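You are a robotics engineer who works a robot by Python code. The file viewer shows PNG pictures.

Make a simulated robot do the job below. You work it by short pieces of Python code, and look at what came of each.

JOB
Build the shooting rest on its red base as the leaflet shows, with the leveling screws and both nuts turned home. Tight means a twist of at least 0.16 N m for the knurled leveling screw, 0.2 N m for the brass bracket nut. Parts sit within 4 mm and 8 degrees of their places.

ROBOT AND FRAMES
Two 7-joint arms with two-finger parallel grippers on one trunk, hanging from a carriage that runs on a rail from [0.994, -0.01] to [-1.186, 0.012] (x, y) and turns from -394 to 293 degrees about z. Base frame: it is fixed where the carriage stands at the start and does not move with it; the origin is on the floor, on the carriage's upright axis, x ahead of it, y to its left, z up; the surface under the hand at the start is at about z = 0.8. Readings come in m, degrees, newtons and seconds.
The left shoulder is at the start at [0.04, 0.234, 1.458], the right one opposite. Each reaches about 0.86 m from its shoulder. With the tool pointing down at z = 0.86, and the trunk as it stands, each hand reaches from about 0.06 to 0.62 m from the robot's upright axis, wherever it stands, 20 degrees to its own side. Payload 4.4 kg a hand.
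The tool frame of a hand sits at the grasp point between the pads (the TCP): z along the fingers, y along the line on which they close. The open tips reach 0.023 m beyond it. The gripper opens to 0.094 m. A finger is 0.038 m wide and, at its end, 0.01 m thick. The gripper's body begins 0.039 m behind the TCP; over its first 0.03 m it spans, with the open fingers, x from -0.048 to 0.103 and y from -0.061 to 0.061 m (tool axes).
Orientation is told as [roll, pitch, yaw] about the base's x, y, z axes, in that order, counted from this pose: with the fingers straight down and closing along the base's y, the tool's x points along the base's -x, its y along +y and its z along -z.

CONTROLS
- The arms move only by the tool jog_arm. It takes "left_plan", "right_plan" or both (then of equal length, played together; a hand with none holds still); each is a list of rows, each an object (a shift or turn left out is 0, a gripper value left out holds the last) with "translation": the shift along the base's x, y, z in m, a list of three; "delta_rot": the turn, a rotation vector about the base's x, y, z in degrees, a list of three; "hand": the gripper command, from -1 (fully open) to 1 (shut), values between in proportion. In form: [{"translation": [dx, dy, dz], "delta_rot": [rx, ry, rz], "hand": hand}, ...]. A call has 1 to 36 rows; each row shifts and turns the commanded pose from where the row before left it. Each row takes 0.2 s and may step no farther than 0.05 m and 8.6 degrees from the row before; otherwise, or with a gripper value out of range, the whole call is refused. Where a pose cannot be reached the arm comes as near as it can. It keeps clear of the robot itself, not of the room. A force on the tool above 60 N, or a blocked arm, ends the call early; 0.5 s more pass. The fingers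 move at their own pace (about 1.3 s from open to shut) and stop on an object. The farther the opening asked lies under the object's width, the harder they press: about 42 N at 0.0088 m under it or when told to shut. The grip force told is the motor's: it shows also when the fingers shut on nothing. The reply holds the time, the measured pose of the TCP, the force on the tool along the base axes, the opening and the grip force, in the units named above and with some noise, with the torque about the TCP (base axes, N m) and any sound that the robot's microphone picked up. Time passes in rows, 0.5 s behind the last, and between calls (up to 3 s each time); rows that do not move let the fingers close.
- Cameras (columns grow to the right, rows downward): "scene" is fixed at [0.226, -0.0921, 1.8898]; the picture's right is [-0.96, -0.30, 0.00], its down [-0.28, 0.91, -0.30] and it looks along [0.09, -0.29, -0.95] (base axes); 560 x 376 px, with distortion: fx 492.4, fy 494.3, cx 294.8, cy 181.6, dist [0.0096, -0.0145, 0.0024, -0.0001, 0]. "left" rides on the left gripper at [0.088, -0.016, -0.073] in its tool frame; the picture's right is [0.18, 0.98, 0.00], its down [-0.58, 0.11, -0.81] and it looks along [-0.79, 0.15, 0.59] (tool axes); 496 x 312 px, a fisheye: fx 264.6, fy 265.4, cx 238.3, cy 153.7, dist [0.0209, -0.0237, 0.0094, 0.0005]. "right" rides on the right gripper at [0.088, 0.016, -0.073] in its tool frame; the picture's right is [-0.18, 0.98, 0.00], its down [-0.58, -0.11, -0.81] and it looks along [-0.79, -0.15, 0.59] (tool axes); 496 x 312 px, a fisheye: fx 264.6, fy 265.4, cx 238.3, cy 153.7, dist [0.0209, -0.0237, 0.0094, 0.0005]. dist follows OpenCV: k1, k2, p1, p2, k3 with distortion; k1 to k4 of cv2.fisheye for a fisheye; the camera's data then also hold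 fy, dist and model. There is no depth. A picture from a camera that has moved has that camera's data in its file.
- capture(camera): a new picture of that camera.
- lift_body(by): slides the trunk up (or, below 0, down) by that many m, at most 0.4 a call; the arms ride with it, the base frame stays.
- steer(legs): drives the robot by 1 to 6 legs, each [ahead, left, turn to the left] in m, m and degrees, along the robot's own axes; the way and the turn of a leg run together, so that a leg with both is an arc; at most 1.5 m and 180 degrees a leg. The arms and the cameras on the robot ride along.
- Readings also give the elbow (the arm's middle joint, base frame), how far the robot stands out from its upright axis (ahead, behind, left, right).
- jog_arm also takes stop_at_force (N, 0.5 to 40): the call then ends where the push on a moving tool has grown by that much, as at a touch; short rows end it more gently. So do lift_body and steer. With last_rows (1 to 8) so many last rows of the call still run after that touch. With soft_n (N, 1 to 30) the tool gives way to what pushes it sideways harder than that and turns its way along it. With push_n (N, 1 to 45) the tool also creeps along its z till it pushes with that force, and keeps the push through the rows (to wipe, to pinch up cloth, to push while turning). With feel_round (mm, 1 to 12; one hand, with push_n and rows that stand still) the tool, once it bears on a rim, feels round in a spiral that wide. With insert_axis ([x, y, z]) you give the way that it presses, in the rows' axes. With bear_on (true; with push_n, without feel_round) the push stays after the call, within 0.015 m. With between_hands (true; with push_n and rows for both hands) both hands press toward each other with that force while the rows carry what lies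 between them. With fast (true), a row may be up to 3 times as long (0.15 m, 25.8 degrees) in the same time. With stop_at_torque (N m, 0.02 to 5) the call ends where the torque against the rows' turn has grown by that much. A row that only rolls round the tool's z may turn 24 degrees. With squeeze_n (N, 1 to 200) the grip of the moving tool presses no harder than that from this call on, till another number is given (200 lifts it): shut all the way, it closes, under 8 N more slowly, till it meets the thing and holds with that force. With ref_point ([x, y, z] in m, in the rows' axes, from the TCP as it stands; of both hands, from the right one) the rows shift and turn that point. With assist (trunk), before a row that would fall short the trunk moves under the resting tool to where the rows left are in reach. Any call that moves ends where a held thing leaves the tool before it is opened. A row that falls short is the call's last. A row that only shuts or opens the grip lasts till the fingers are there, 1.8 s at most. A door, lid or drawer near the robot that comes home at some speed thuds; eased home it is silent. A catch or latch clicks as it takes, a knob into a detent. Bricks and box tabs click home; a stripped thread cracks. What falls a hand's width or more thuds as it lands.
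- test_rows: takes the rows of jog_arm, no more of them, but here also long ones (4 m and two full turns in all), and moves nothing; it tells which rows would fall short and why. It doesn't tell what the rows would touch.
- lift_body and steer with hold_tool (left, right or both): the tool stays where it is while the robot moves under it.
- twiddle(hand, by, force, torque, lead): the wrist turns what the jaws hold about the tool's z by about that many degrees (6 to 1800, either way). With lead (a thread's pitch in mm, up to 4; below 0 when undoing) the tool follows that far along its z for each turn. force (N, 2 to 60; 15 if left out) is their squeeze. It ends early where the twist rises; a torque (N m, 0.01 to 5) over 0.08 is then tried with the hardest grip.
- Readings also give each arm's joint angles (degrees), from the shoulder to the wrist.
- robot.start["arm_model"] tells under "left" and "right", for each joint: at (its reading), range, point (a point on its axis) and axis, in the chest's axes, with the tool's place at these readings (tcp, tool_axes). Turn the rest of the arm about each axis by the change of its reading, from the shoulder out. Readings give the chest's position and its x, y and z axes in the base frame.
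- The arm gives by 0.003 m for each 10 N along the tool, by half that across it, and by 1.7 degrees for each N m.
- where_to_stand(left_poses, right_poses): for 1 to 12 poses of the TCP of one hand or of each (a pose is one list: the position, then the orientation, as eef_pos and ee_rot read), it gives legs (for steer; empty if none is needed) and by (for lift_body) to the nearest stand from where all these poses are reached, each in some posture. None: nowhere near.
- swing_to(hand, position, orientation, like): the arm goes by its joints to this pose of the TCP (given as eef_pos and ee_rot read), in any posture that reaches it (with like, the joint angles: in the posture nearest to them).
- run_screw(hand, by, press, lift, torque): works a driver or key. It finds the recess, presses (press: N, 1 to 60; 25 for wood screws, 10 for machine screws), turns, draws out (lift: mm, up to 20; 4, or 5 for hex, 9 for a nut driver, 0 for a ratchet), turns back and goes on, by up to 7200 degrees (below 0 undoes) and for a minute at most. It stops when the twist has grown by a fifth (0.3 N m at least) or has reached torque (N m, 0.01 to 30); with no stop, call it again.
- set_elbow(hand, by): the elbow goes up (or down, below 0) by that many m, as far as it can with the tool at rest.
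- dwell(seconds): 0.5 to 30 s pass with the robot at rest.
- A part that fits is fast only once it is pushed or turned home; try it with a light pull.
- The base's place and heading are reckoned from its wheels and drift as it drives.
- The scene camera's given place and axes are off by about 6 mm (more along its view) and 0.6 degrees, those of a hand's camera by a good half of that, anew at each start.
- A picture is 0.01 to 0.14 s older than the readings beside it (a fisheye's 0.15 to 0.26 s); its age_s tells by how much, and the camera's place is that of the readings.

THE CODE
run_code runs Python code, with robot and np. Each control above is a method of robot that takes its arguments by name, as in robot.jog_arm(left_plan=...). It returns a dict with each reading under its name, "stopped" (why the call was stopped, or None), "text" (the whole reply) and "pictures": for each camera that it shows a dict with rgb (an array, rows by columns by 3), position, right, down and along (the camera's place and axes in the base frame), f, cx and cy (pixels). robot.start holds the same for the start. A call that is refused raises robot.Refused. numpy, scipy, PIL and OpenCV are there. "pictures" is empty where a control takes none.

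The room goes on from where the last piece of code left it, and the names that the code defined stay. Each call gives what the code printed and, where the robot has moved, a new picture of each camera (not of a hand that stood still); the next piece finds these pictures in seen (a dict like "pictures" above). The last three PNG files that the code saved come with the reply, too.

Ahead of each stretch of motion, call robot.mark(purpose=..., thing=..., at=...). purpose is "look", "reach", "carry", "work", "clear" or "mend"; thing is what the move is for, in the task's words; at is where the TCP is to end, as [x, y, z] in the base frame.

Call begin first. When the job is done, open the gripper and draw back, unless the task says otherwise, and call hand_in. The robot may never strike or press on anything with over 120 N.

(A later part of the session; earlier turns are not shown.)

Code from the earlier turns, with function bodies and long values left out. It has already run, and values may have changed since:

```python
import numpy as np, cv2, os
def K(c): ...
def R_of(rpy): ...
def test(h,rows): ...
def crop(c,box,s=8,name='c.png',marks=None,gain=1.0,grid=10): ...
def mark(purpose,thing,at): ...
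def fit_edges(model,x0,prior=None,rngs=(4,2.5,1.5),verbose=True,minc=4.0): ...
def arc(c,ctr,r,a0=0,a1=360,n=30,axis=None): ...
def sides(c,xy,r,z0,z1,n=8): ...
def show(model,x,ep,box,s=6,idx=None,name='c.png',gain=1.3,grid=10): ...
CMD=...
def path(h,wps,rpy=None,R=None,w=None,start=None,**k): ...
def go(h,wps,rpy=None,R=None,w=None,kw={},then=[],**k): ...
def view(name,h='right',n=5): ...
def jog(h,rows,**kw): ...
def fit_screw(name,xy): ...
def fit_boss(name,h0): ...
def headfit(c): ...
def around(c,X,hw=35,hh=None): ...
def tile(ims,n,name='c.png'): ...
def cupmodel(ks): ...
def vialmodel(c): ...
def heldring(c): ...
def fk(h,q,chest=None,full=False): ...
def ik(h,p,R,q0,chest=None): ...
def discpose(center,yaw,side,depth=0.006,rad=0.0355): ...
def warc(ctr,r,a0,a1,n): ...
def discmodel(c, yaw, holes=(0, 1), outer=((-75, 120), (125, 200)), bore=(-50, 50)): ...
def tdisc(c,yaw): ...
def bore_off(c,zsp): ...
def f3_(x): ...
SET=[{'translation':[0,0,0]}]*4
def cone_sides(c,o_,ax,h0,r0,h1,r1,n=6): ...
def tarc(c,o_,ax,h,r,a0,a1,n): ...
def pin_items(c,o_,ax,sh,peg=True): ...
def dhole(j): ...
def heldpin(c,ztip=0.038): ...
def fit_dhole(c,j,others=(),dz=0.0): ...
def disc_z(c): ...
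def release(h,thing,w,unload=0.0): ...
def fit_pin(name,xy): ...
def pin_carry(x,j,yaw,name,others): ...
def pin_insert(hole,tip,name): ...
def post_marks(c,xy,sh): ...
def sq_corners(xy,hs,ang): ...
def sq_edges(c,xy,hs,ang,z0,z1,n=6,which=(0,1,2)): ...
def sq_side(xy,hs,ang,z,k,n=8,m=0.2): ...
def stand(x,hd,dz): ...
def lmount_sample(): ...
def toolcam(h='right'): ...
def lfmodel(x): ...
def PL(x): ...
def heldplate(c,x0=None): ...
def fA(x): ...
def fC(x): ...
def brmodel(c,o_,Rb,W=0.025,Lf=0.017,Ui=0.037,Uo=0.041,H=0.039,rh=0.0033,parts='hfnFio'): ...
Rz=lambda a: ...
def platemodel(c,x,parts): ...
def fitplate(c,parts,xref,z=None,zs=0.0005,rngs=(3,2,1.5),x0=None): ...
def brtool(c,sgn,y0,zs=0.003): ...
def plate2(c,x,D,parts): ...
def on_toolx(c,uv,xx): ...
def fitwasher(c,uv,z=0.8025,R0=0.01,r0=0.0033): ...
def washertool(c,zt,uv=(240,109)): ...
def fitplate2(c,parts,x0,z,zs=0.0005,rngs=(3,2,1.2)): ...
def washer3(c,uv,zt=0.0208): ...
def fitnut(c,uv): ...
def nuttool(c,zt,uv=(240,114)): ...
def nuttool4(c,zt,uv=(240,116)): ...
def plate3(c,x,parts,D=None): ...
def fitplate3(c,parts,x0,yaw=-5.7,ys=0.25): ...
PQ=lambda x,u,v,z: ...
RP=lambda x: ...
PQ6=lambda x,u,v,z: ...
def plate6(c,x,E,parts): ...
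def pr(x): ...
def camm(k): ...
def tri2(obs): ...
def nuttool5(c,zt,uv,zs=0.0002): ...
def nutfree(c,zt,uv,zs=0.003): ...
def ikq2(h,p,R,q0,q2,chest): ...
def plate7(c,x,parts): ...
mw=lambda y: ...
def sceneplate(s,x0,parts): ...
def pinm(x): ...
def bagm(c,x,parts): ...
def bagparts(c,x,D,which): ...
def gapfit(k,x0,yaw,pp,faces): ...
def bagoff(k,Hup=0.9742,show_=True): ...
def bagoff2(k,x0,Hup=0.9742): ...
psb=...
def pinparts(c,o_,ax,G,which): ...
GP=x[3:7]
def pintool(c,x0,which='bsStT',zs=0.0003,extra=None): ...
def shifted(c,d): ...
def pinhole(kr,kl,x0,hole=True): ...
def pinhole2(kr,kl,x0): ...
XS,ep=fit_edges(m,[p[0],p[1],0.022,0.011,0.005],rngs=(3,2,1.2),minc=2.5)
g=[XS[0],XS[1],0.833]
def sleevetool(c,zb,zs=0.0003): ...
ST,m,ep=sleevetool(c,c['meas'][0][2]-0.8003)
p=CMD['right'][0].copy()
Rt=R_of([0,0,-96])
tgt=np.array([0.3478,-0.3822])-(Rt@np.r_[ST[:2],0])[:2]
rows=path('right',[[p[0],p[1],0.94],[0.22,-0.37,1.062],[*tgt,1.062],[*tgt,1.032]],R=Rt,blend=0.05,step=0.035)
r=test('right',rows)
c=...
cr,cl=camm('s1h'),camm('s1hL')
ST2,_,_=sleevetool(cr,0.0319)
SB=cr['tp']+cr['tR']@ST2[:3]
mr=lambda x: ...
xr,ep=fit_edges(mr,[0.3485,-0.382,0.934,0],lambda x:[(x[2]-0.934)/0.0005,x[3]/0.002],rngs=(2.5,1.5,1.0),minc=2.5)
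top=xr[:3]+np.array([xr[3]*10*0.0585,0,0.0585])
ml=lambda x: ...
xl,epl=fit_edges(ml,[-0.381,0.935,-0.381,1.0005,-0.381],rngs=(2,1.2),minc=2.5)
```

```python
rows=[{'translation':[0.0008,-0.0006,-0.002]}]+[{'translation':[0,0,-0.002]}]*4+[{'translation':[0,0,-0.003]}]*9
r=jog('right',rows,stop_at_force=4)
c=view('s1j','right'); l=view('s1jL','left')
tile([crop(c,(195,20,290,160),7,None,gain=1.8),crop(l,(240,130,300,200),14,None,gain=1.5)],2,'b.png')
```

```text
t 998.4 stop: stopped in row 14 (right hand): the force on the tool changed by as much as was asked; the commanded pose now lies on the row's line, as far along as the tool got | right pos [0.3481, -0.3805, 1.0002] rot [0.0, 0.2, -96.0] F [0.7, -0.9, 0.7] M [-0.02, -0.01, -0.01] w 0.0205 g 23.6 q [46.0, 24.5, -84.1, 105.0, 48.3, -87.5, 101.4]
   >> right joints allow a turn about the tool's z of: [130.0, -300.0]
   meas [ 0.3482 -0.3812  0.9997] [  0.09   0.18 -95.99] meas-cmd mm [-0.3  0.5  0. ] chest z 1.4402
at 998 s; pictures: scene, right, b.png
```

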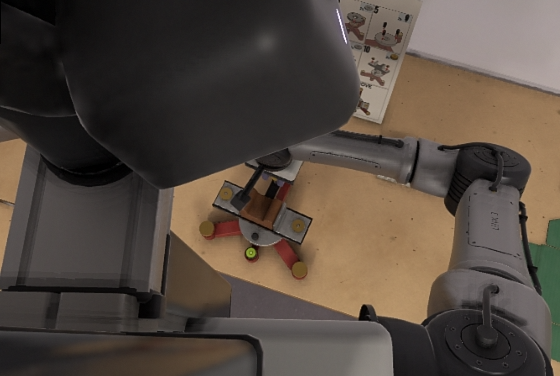

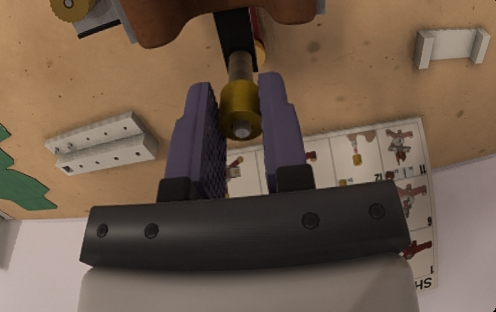

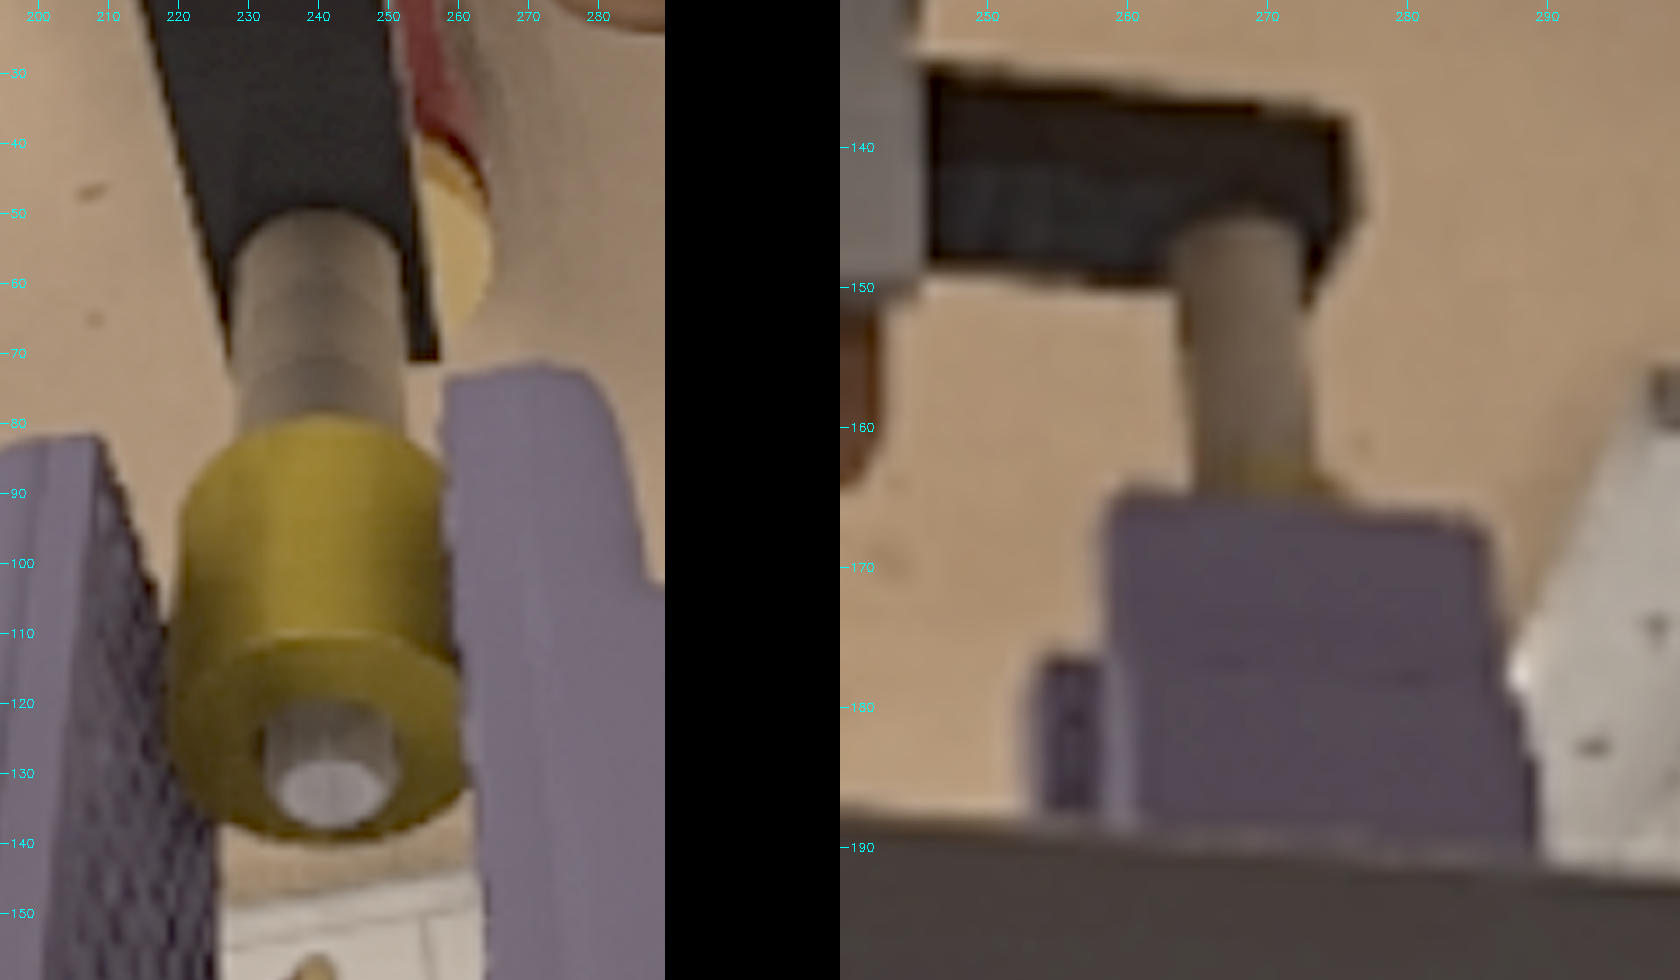

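```python
release('right','yellow sleeve',0.034)
p=CMD['right'][0].copy(); wp=[0.10,-0.40,1.08]
mark('clear','yellow sleeve',wp)
rows=path('right',[[p[0],p[1],1.065],wp],rpy=[0,0,-45],w=0.09,w_at=0.25,rot_span=(0.2,1),blend=0.025,step=0.04)
r=test('right',rows)
if 'every row' in r['text']: jog('right',rows+SET)
c=view('finR','right'); l=view('finL','left'); s=view('sc_f','scene')
x,m,ep=sceneplate(s,[0.3556,-0.312,np.radians(-6)/10],psb)
crop(s,(185,150,335,295),8,'a.png',gain=1.3,grid=0)
crop(l,(150,5,330,200),7,'b.png',gain=1.5,grid=0)
crop(c,(250,20,496,220),6,'c.png',gain=1.5,grid=0)
```

```text
t 999.1 stop: None | right pos [0.3481, -0.3806, 0.9998] rot [-0.1, 0.2, -96.0] F [-0.4, 0.8, -0.1] M [0.02, 0.0, -0.02] w 0.0344 g 0.0 q [45.9, 24.5, -84.2, 105.0, 48.2, -87.5, 101.4]
   >> right joints allow a turn about the tool's z of: [130.0, -300.0]
   meas [ 0.3481 -0.3808  0.9994] [ -0.03   0.18 -96.03] meas-cmd mm [-0.5  0.9 -0.3] chest z 1.4402
12 rows: every row is in reach
t 1002.4 stop: None | right pos [0.0989, -0.4002, 1.0792] rot [0.0, 0.2, -45.2] F [-0.7, 0.0, -0.1] M [-0.02, 0.02, -0.03] w 0.0895 g 0.1 q [53.1, 67.0, -87.3, 130.0, 58.4, -76.0, 37.9]
   >> right joints allow a turn about the tool's z of: [140.0, -220.0]
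   meas [ 0.0996 -0.4004  1.079 ] [  0.06   0.19 -45.22] meas-cmd mm [-0.4 -0.4 -1. ] chest z 1.4406
fit [ 0.3553 -0.3125 -0.012 ] sd [0.25 0.15 0.2 ] n [10, 12, 10, 8, 10, 10] med px 0.20154472056599249
[ 0.3553 -0.3125] -6.854846424460873
at 1002 s; pictures: scene, right, a.png, b.png, c.png
```

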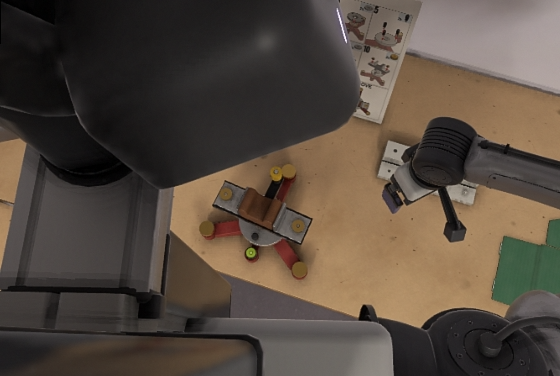

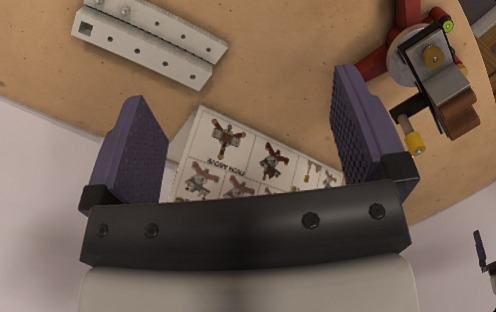

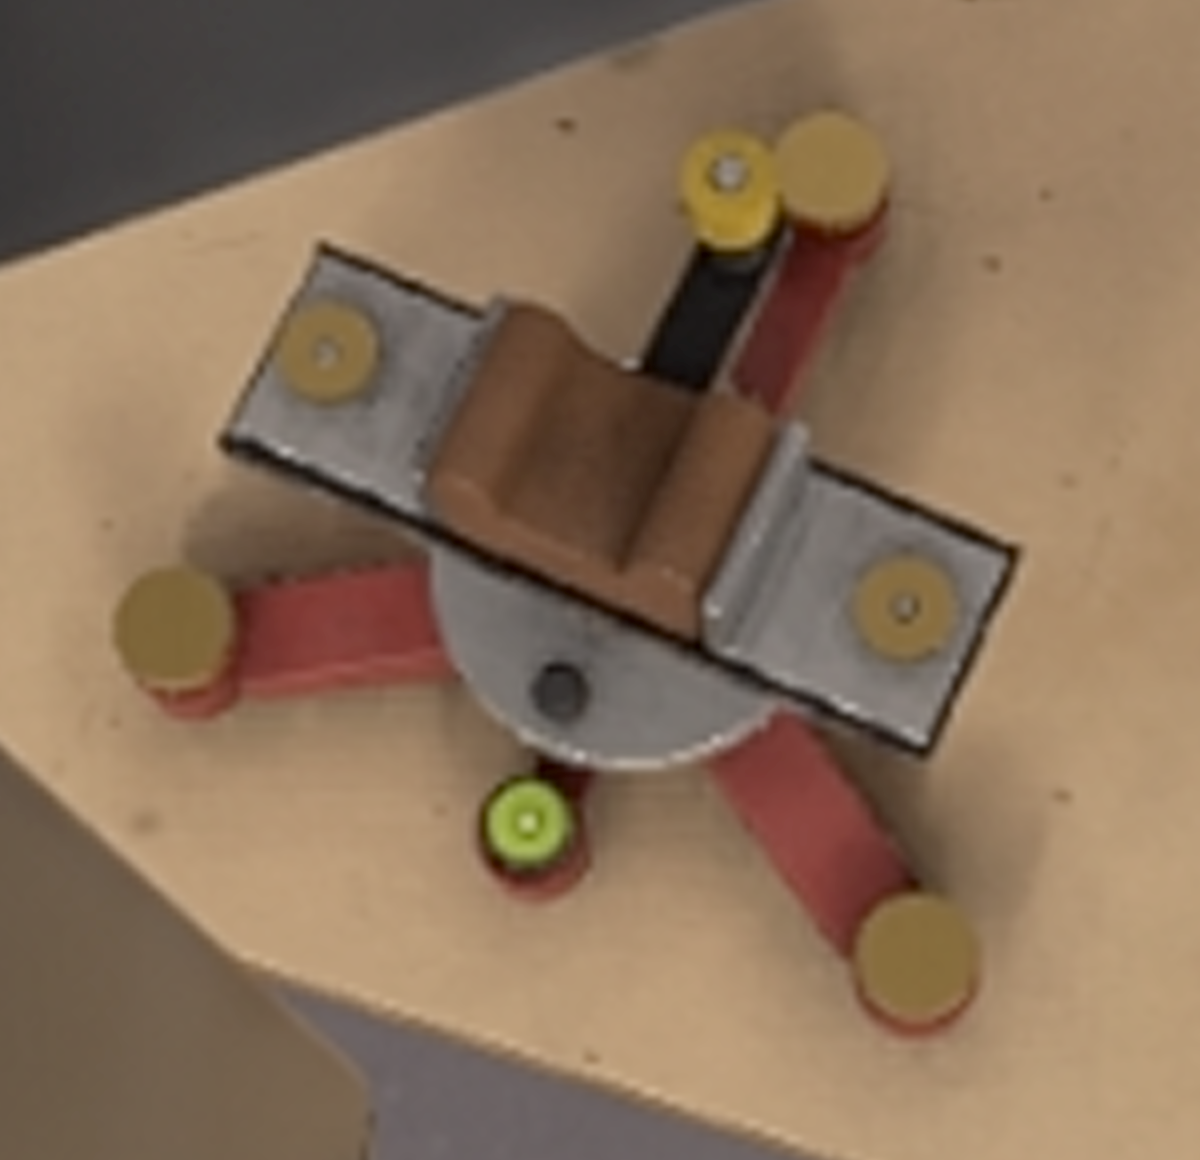

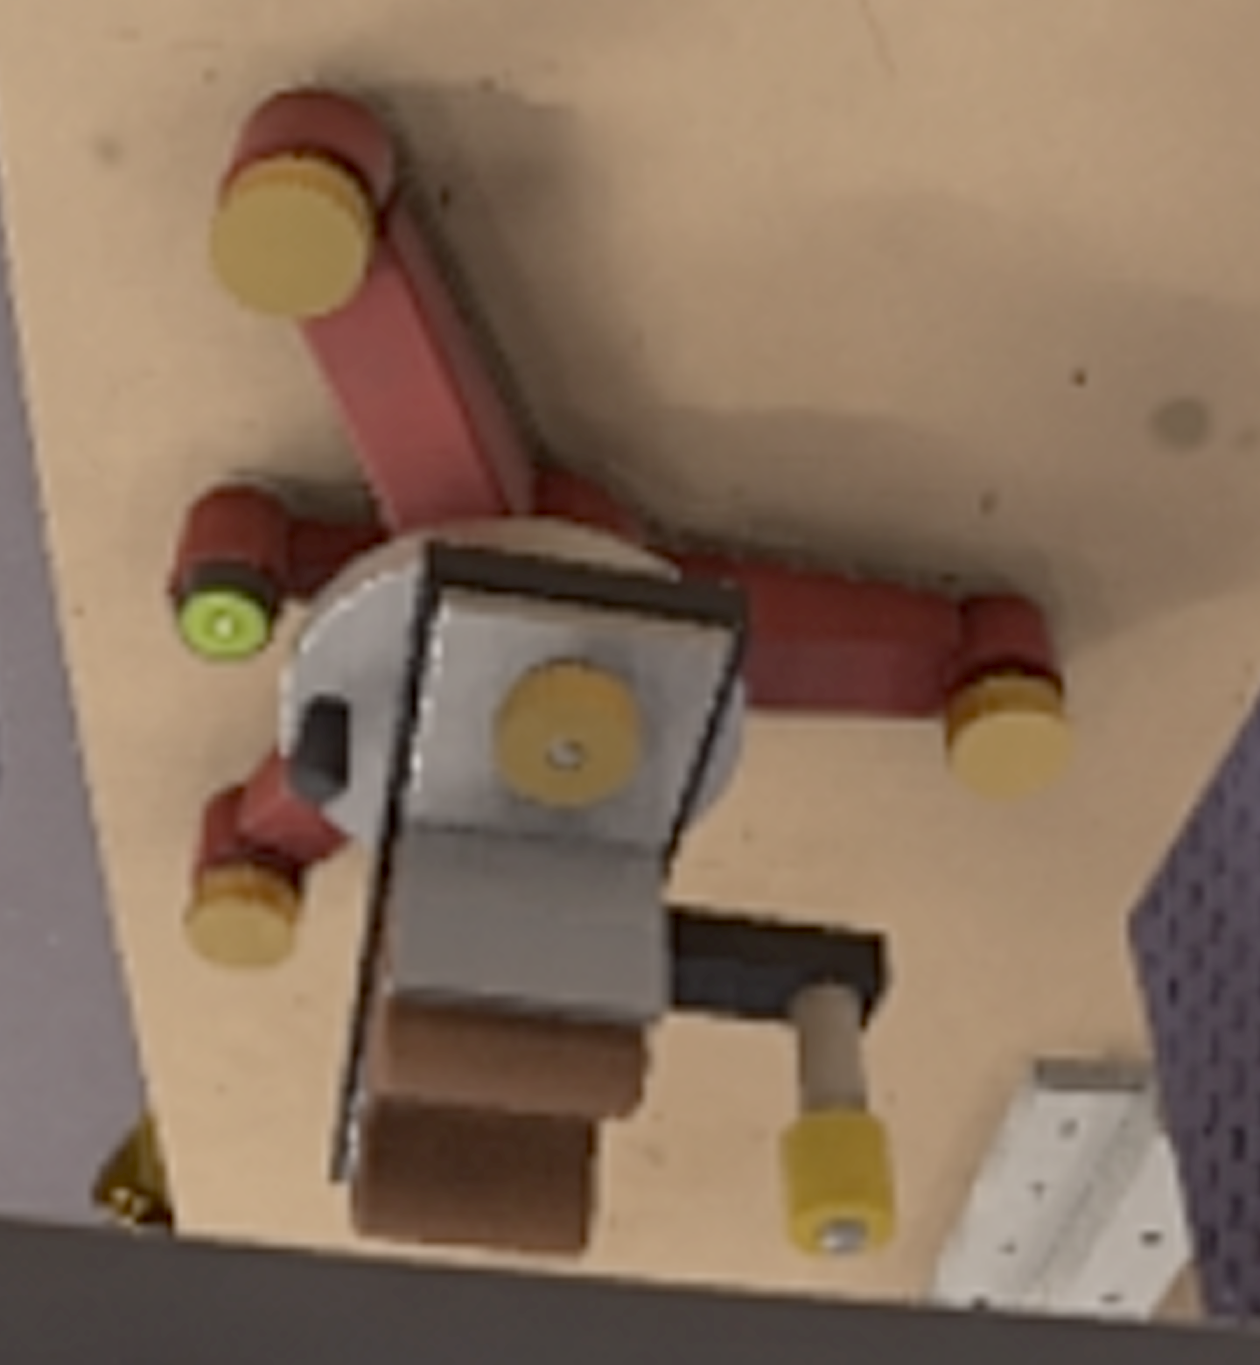

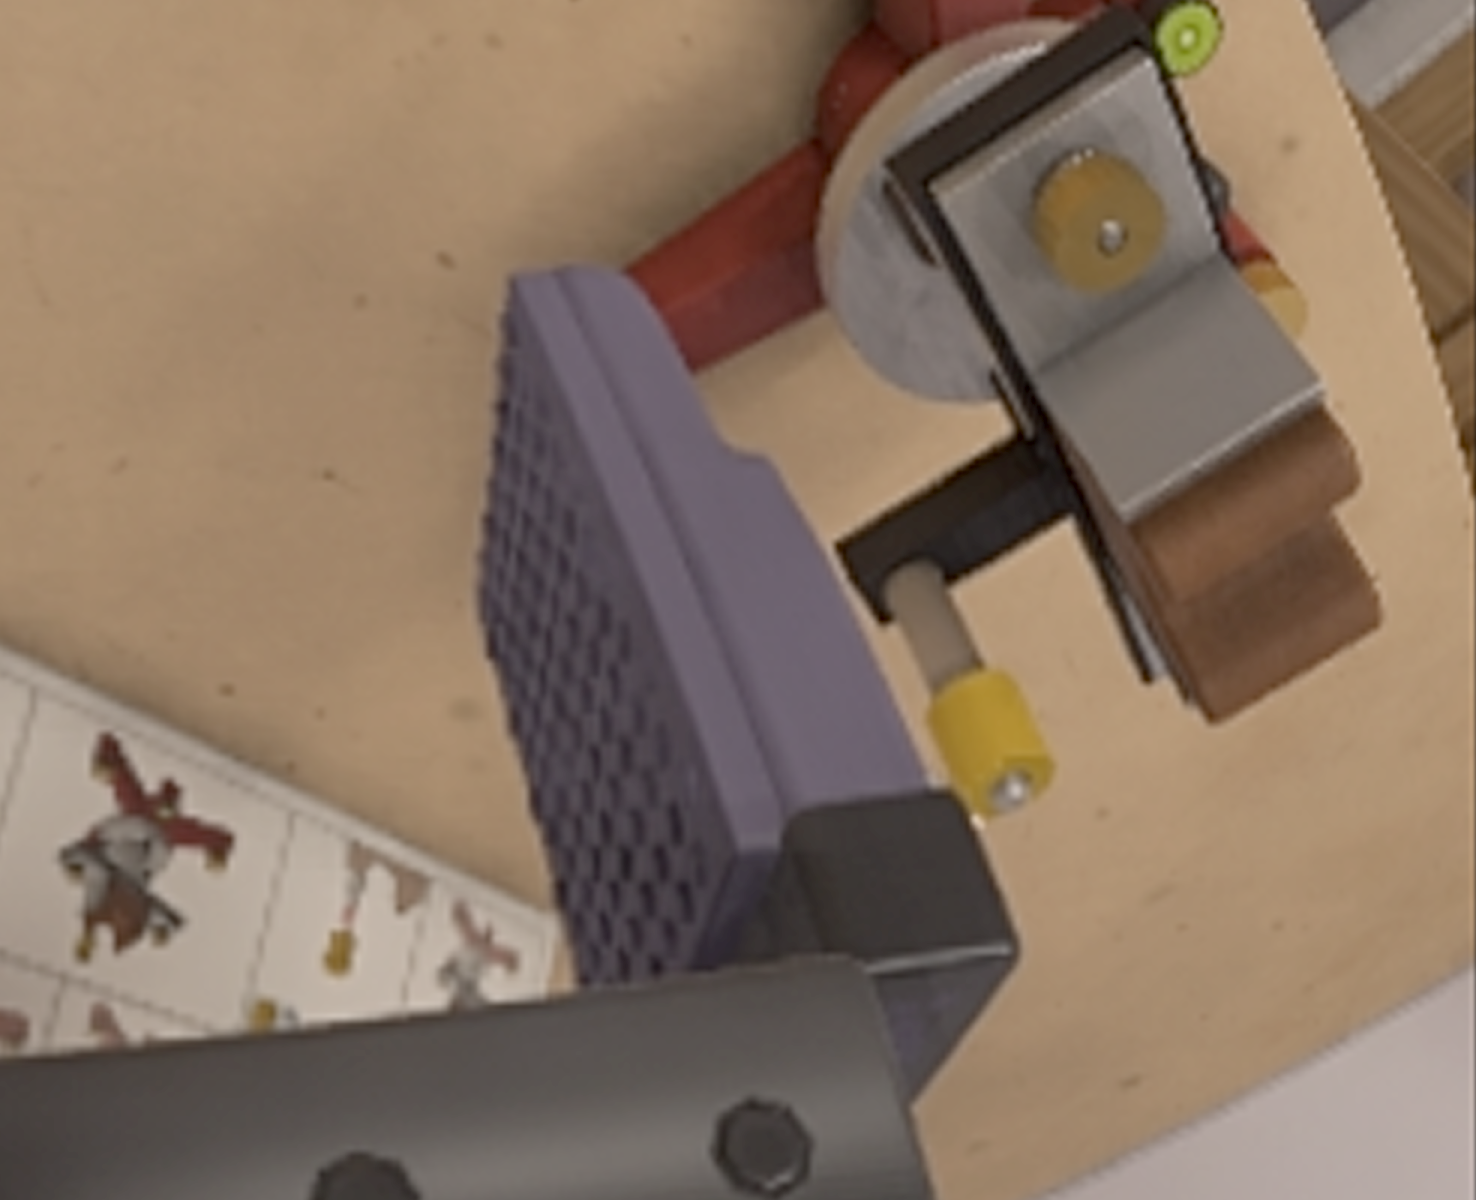

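Request:
hand_in()

```text
Handed in.
```

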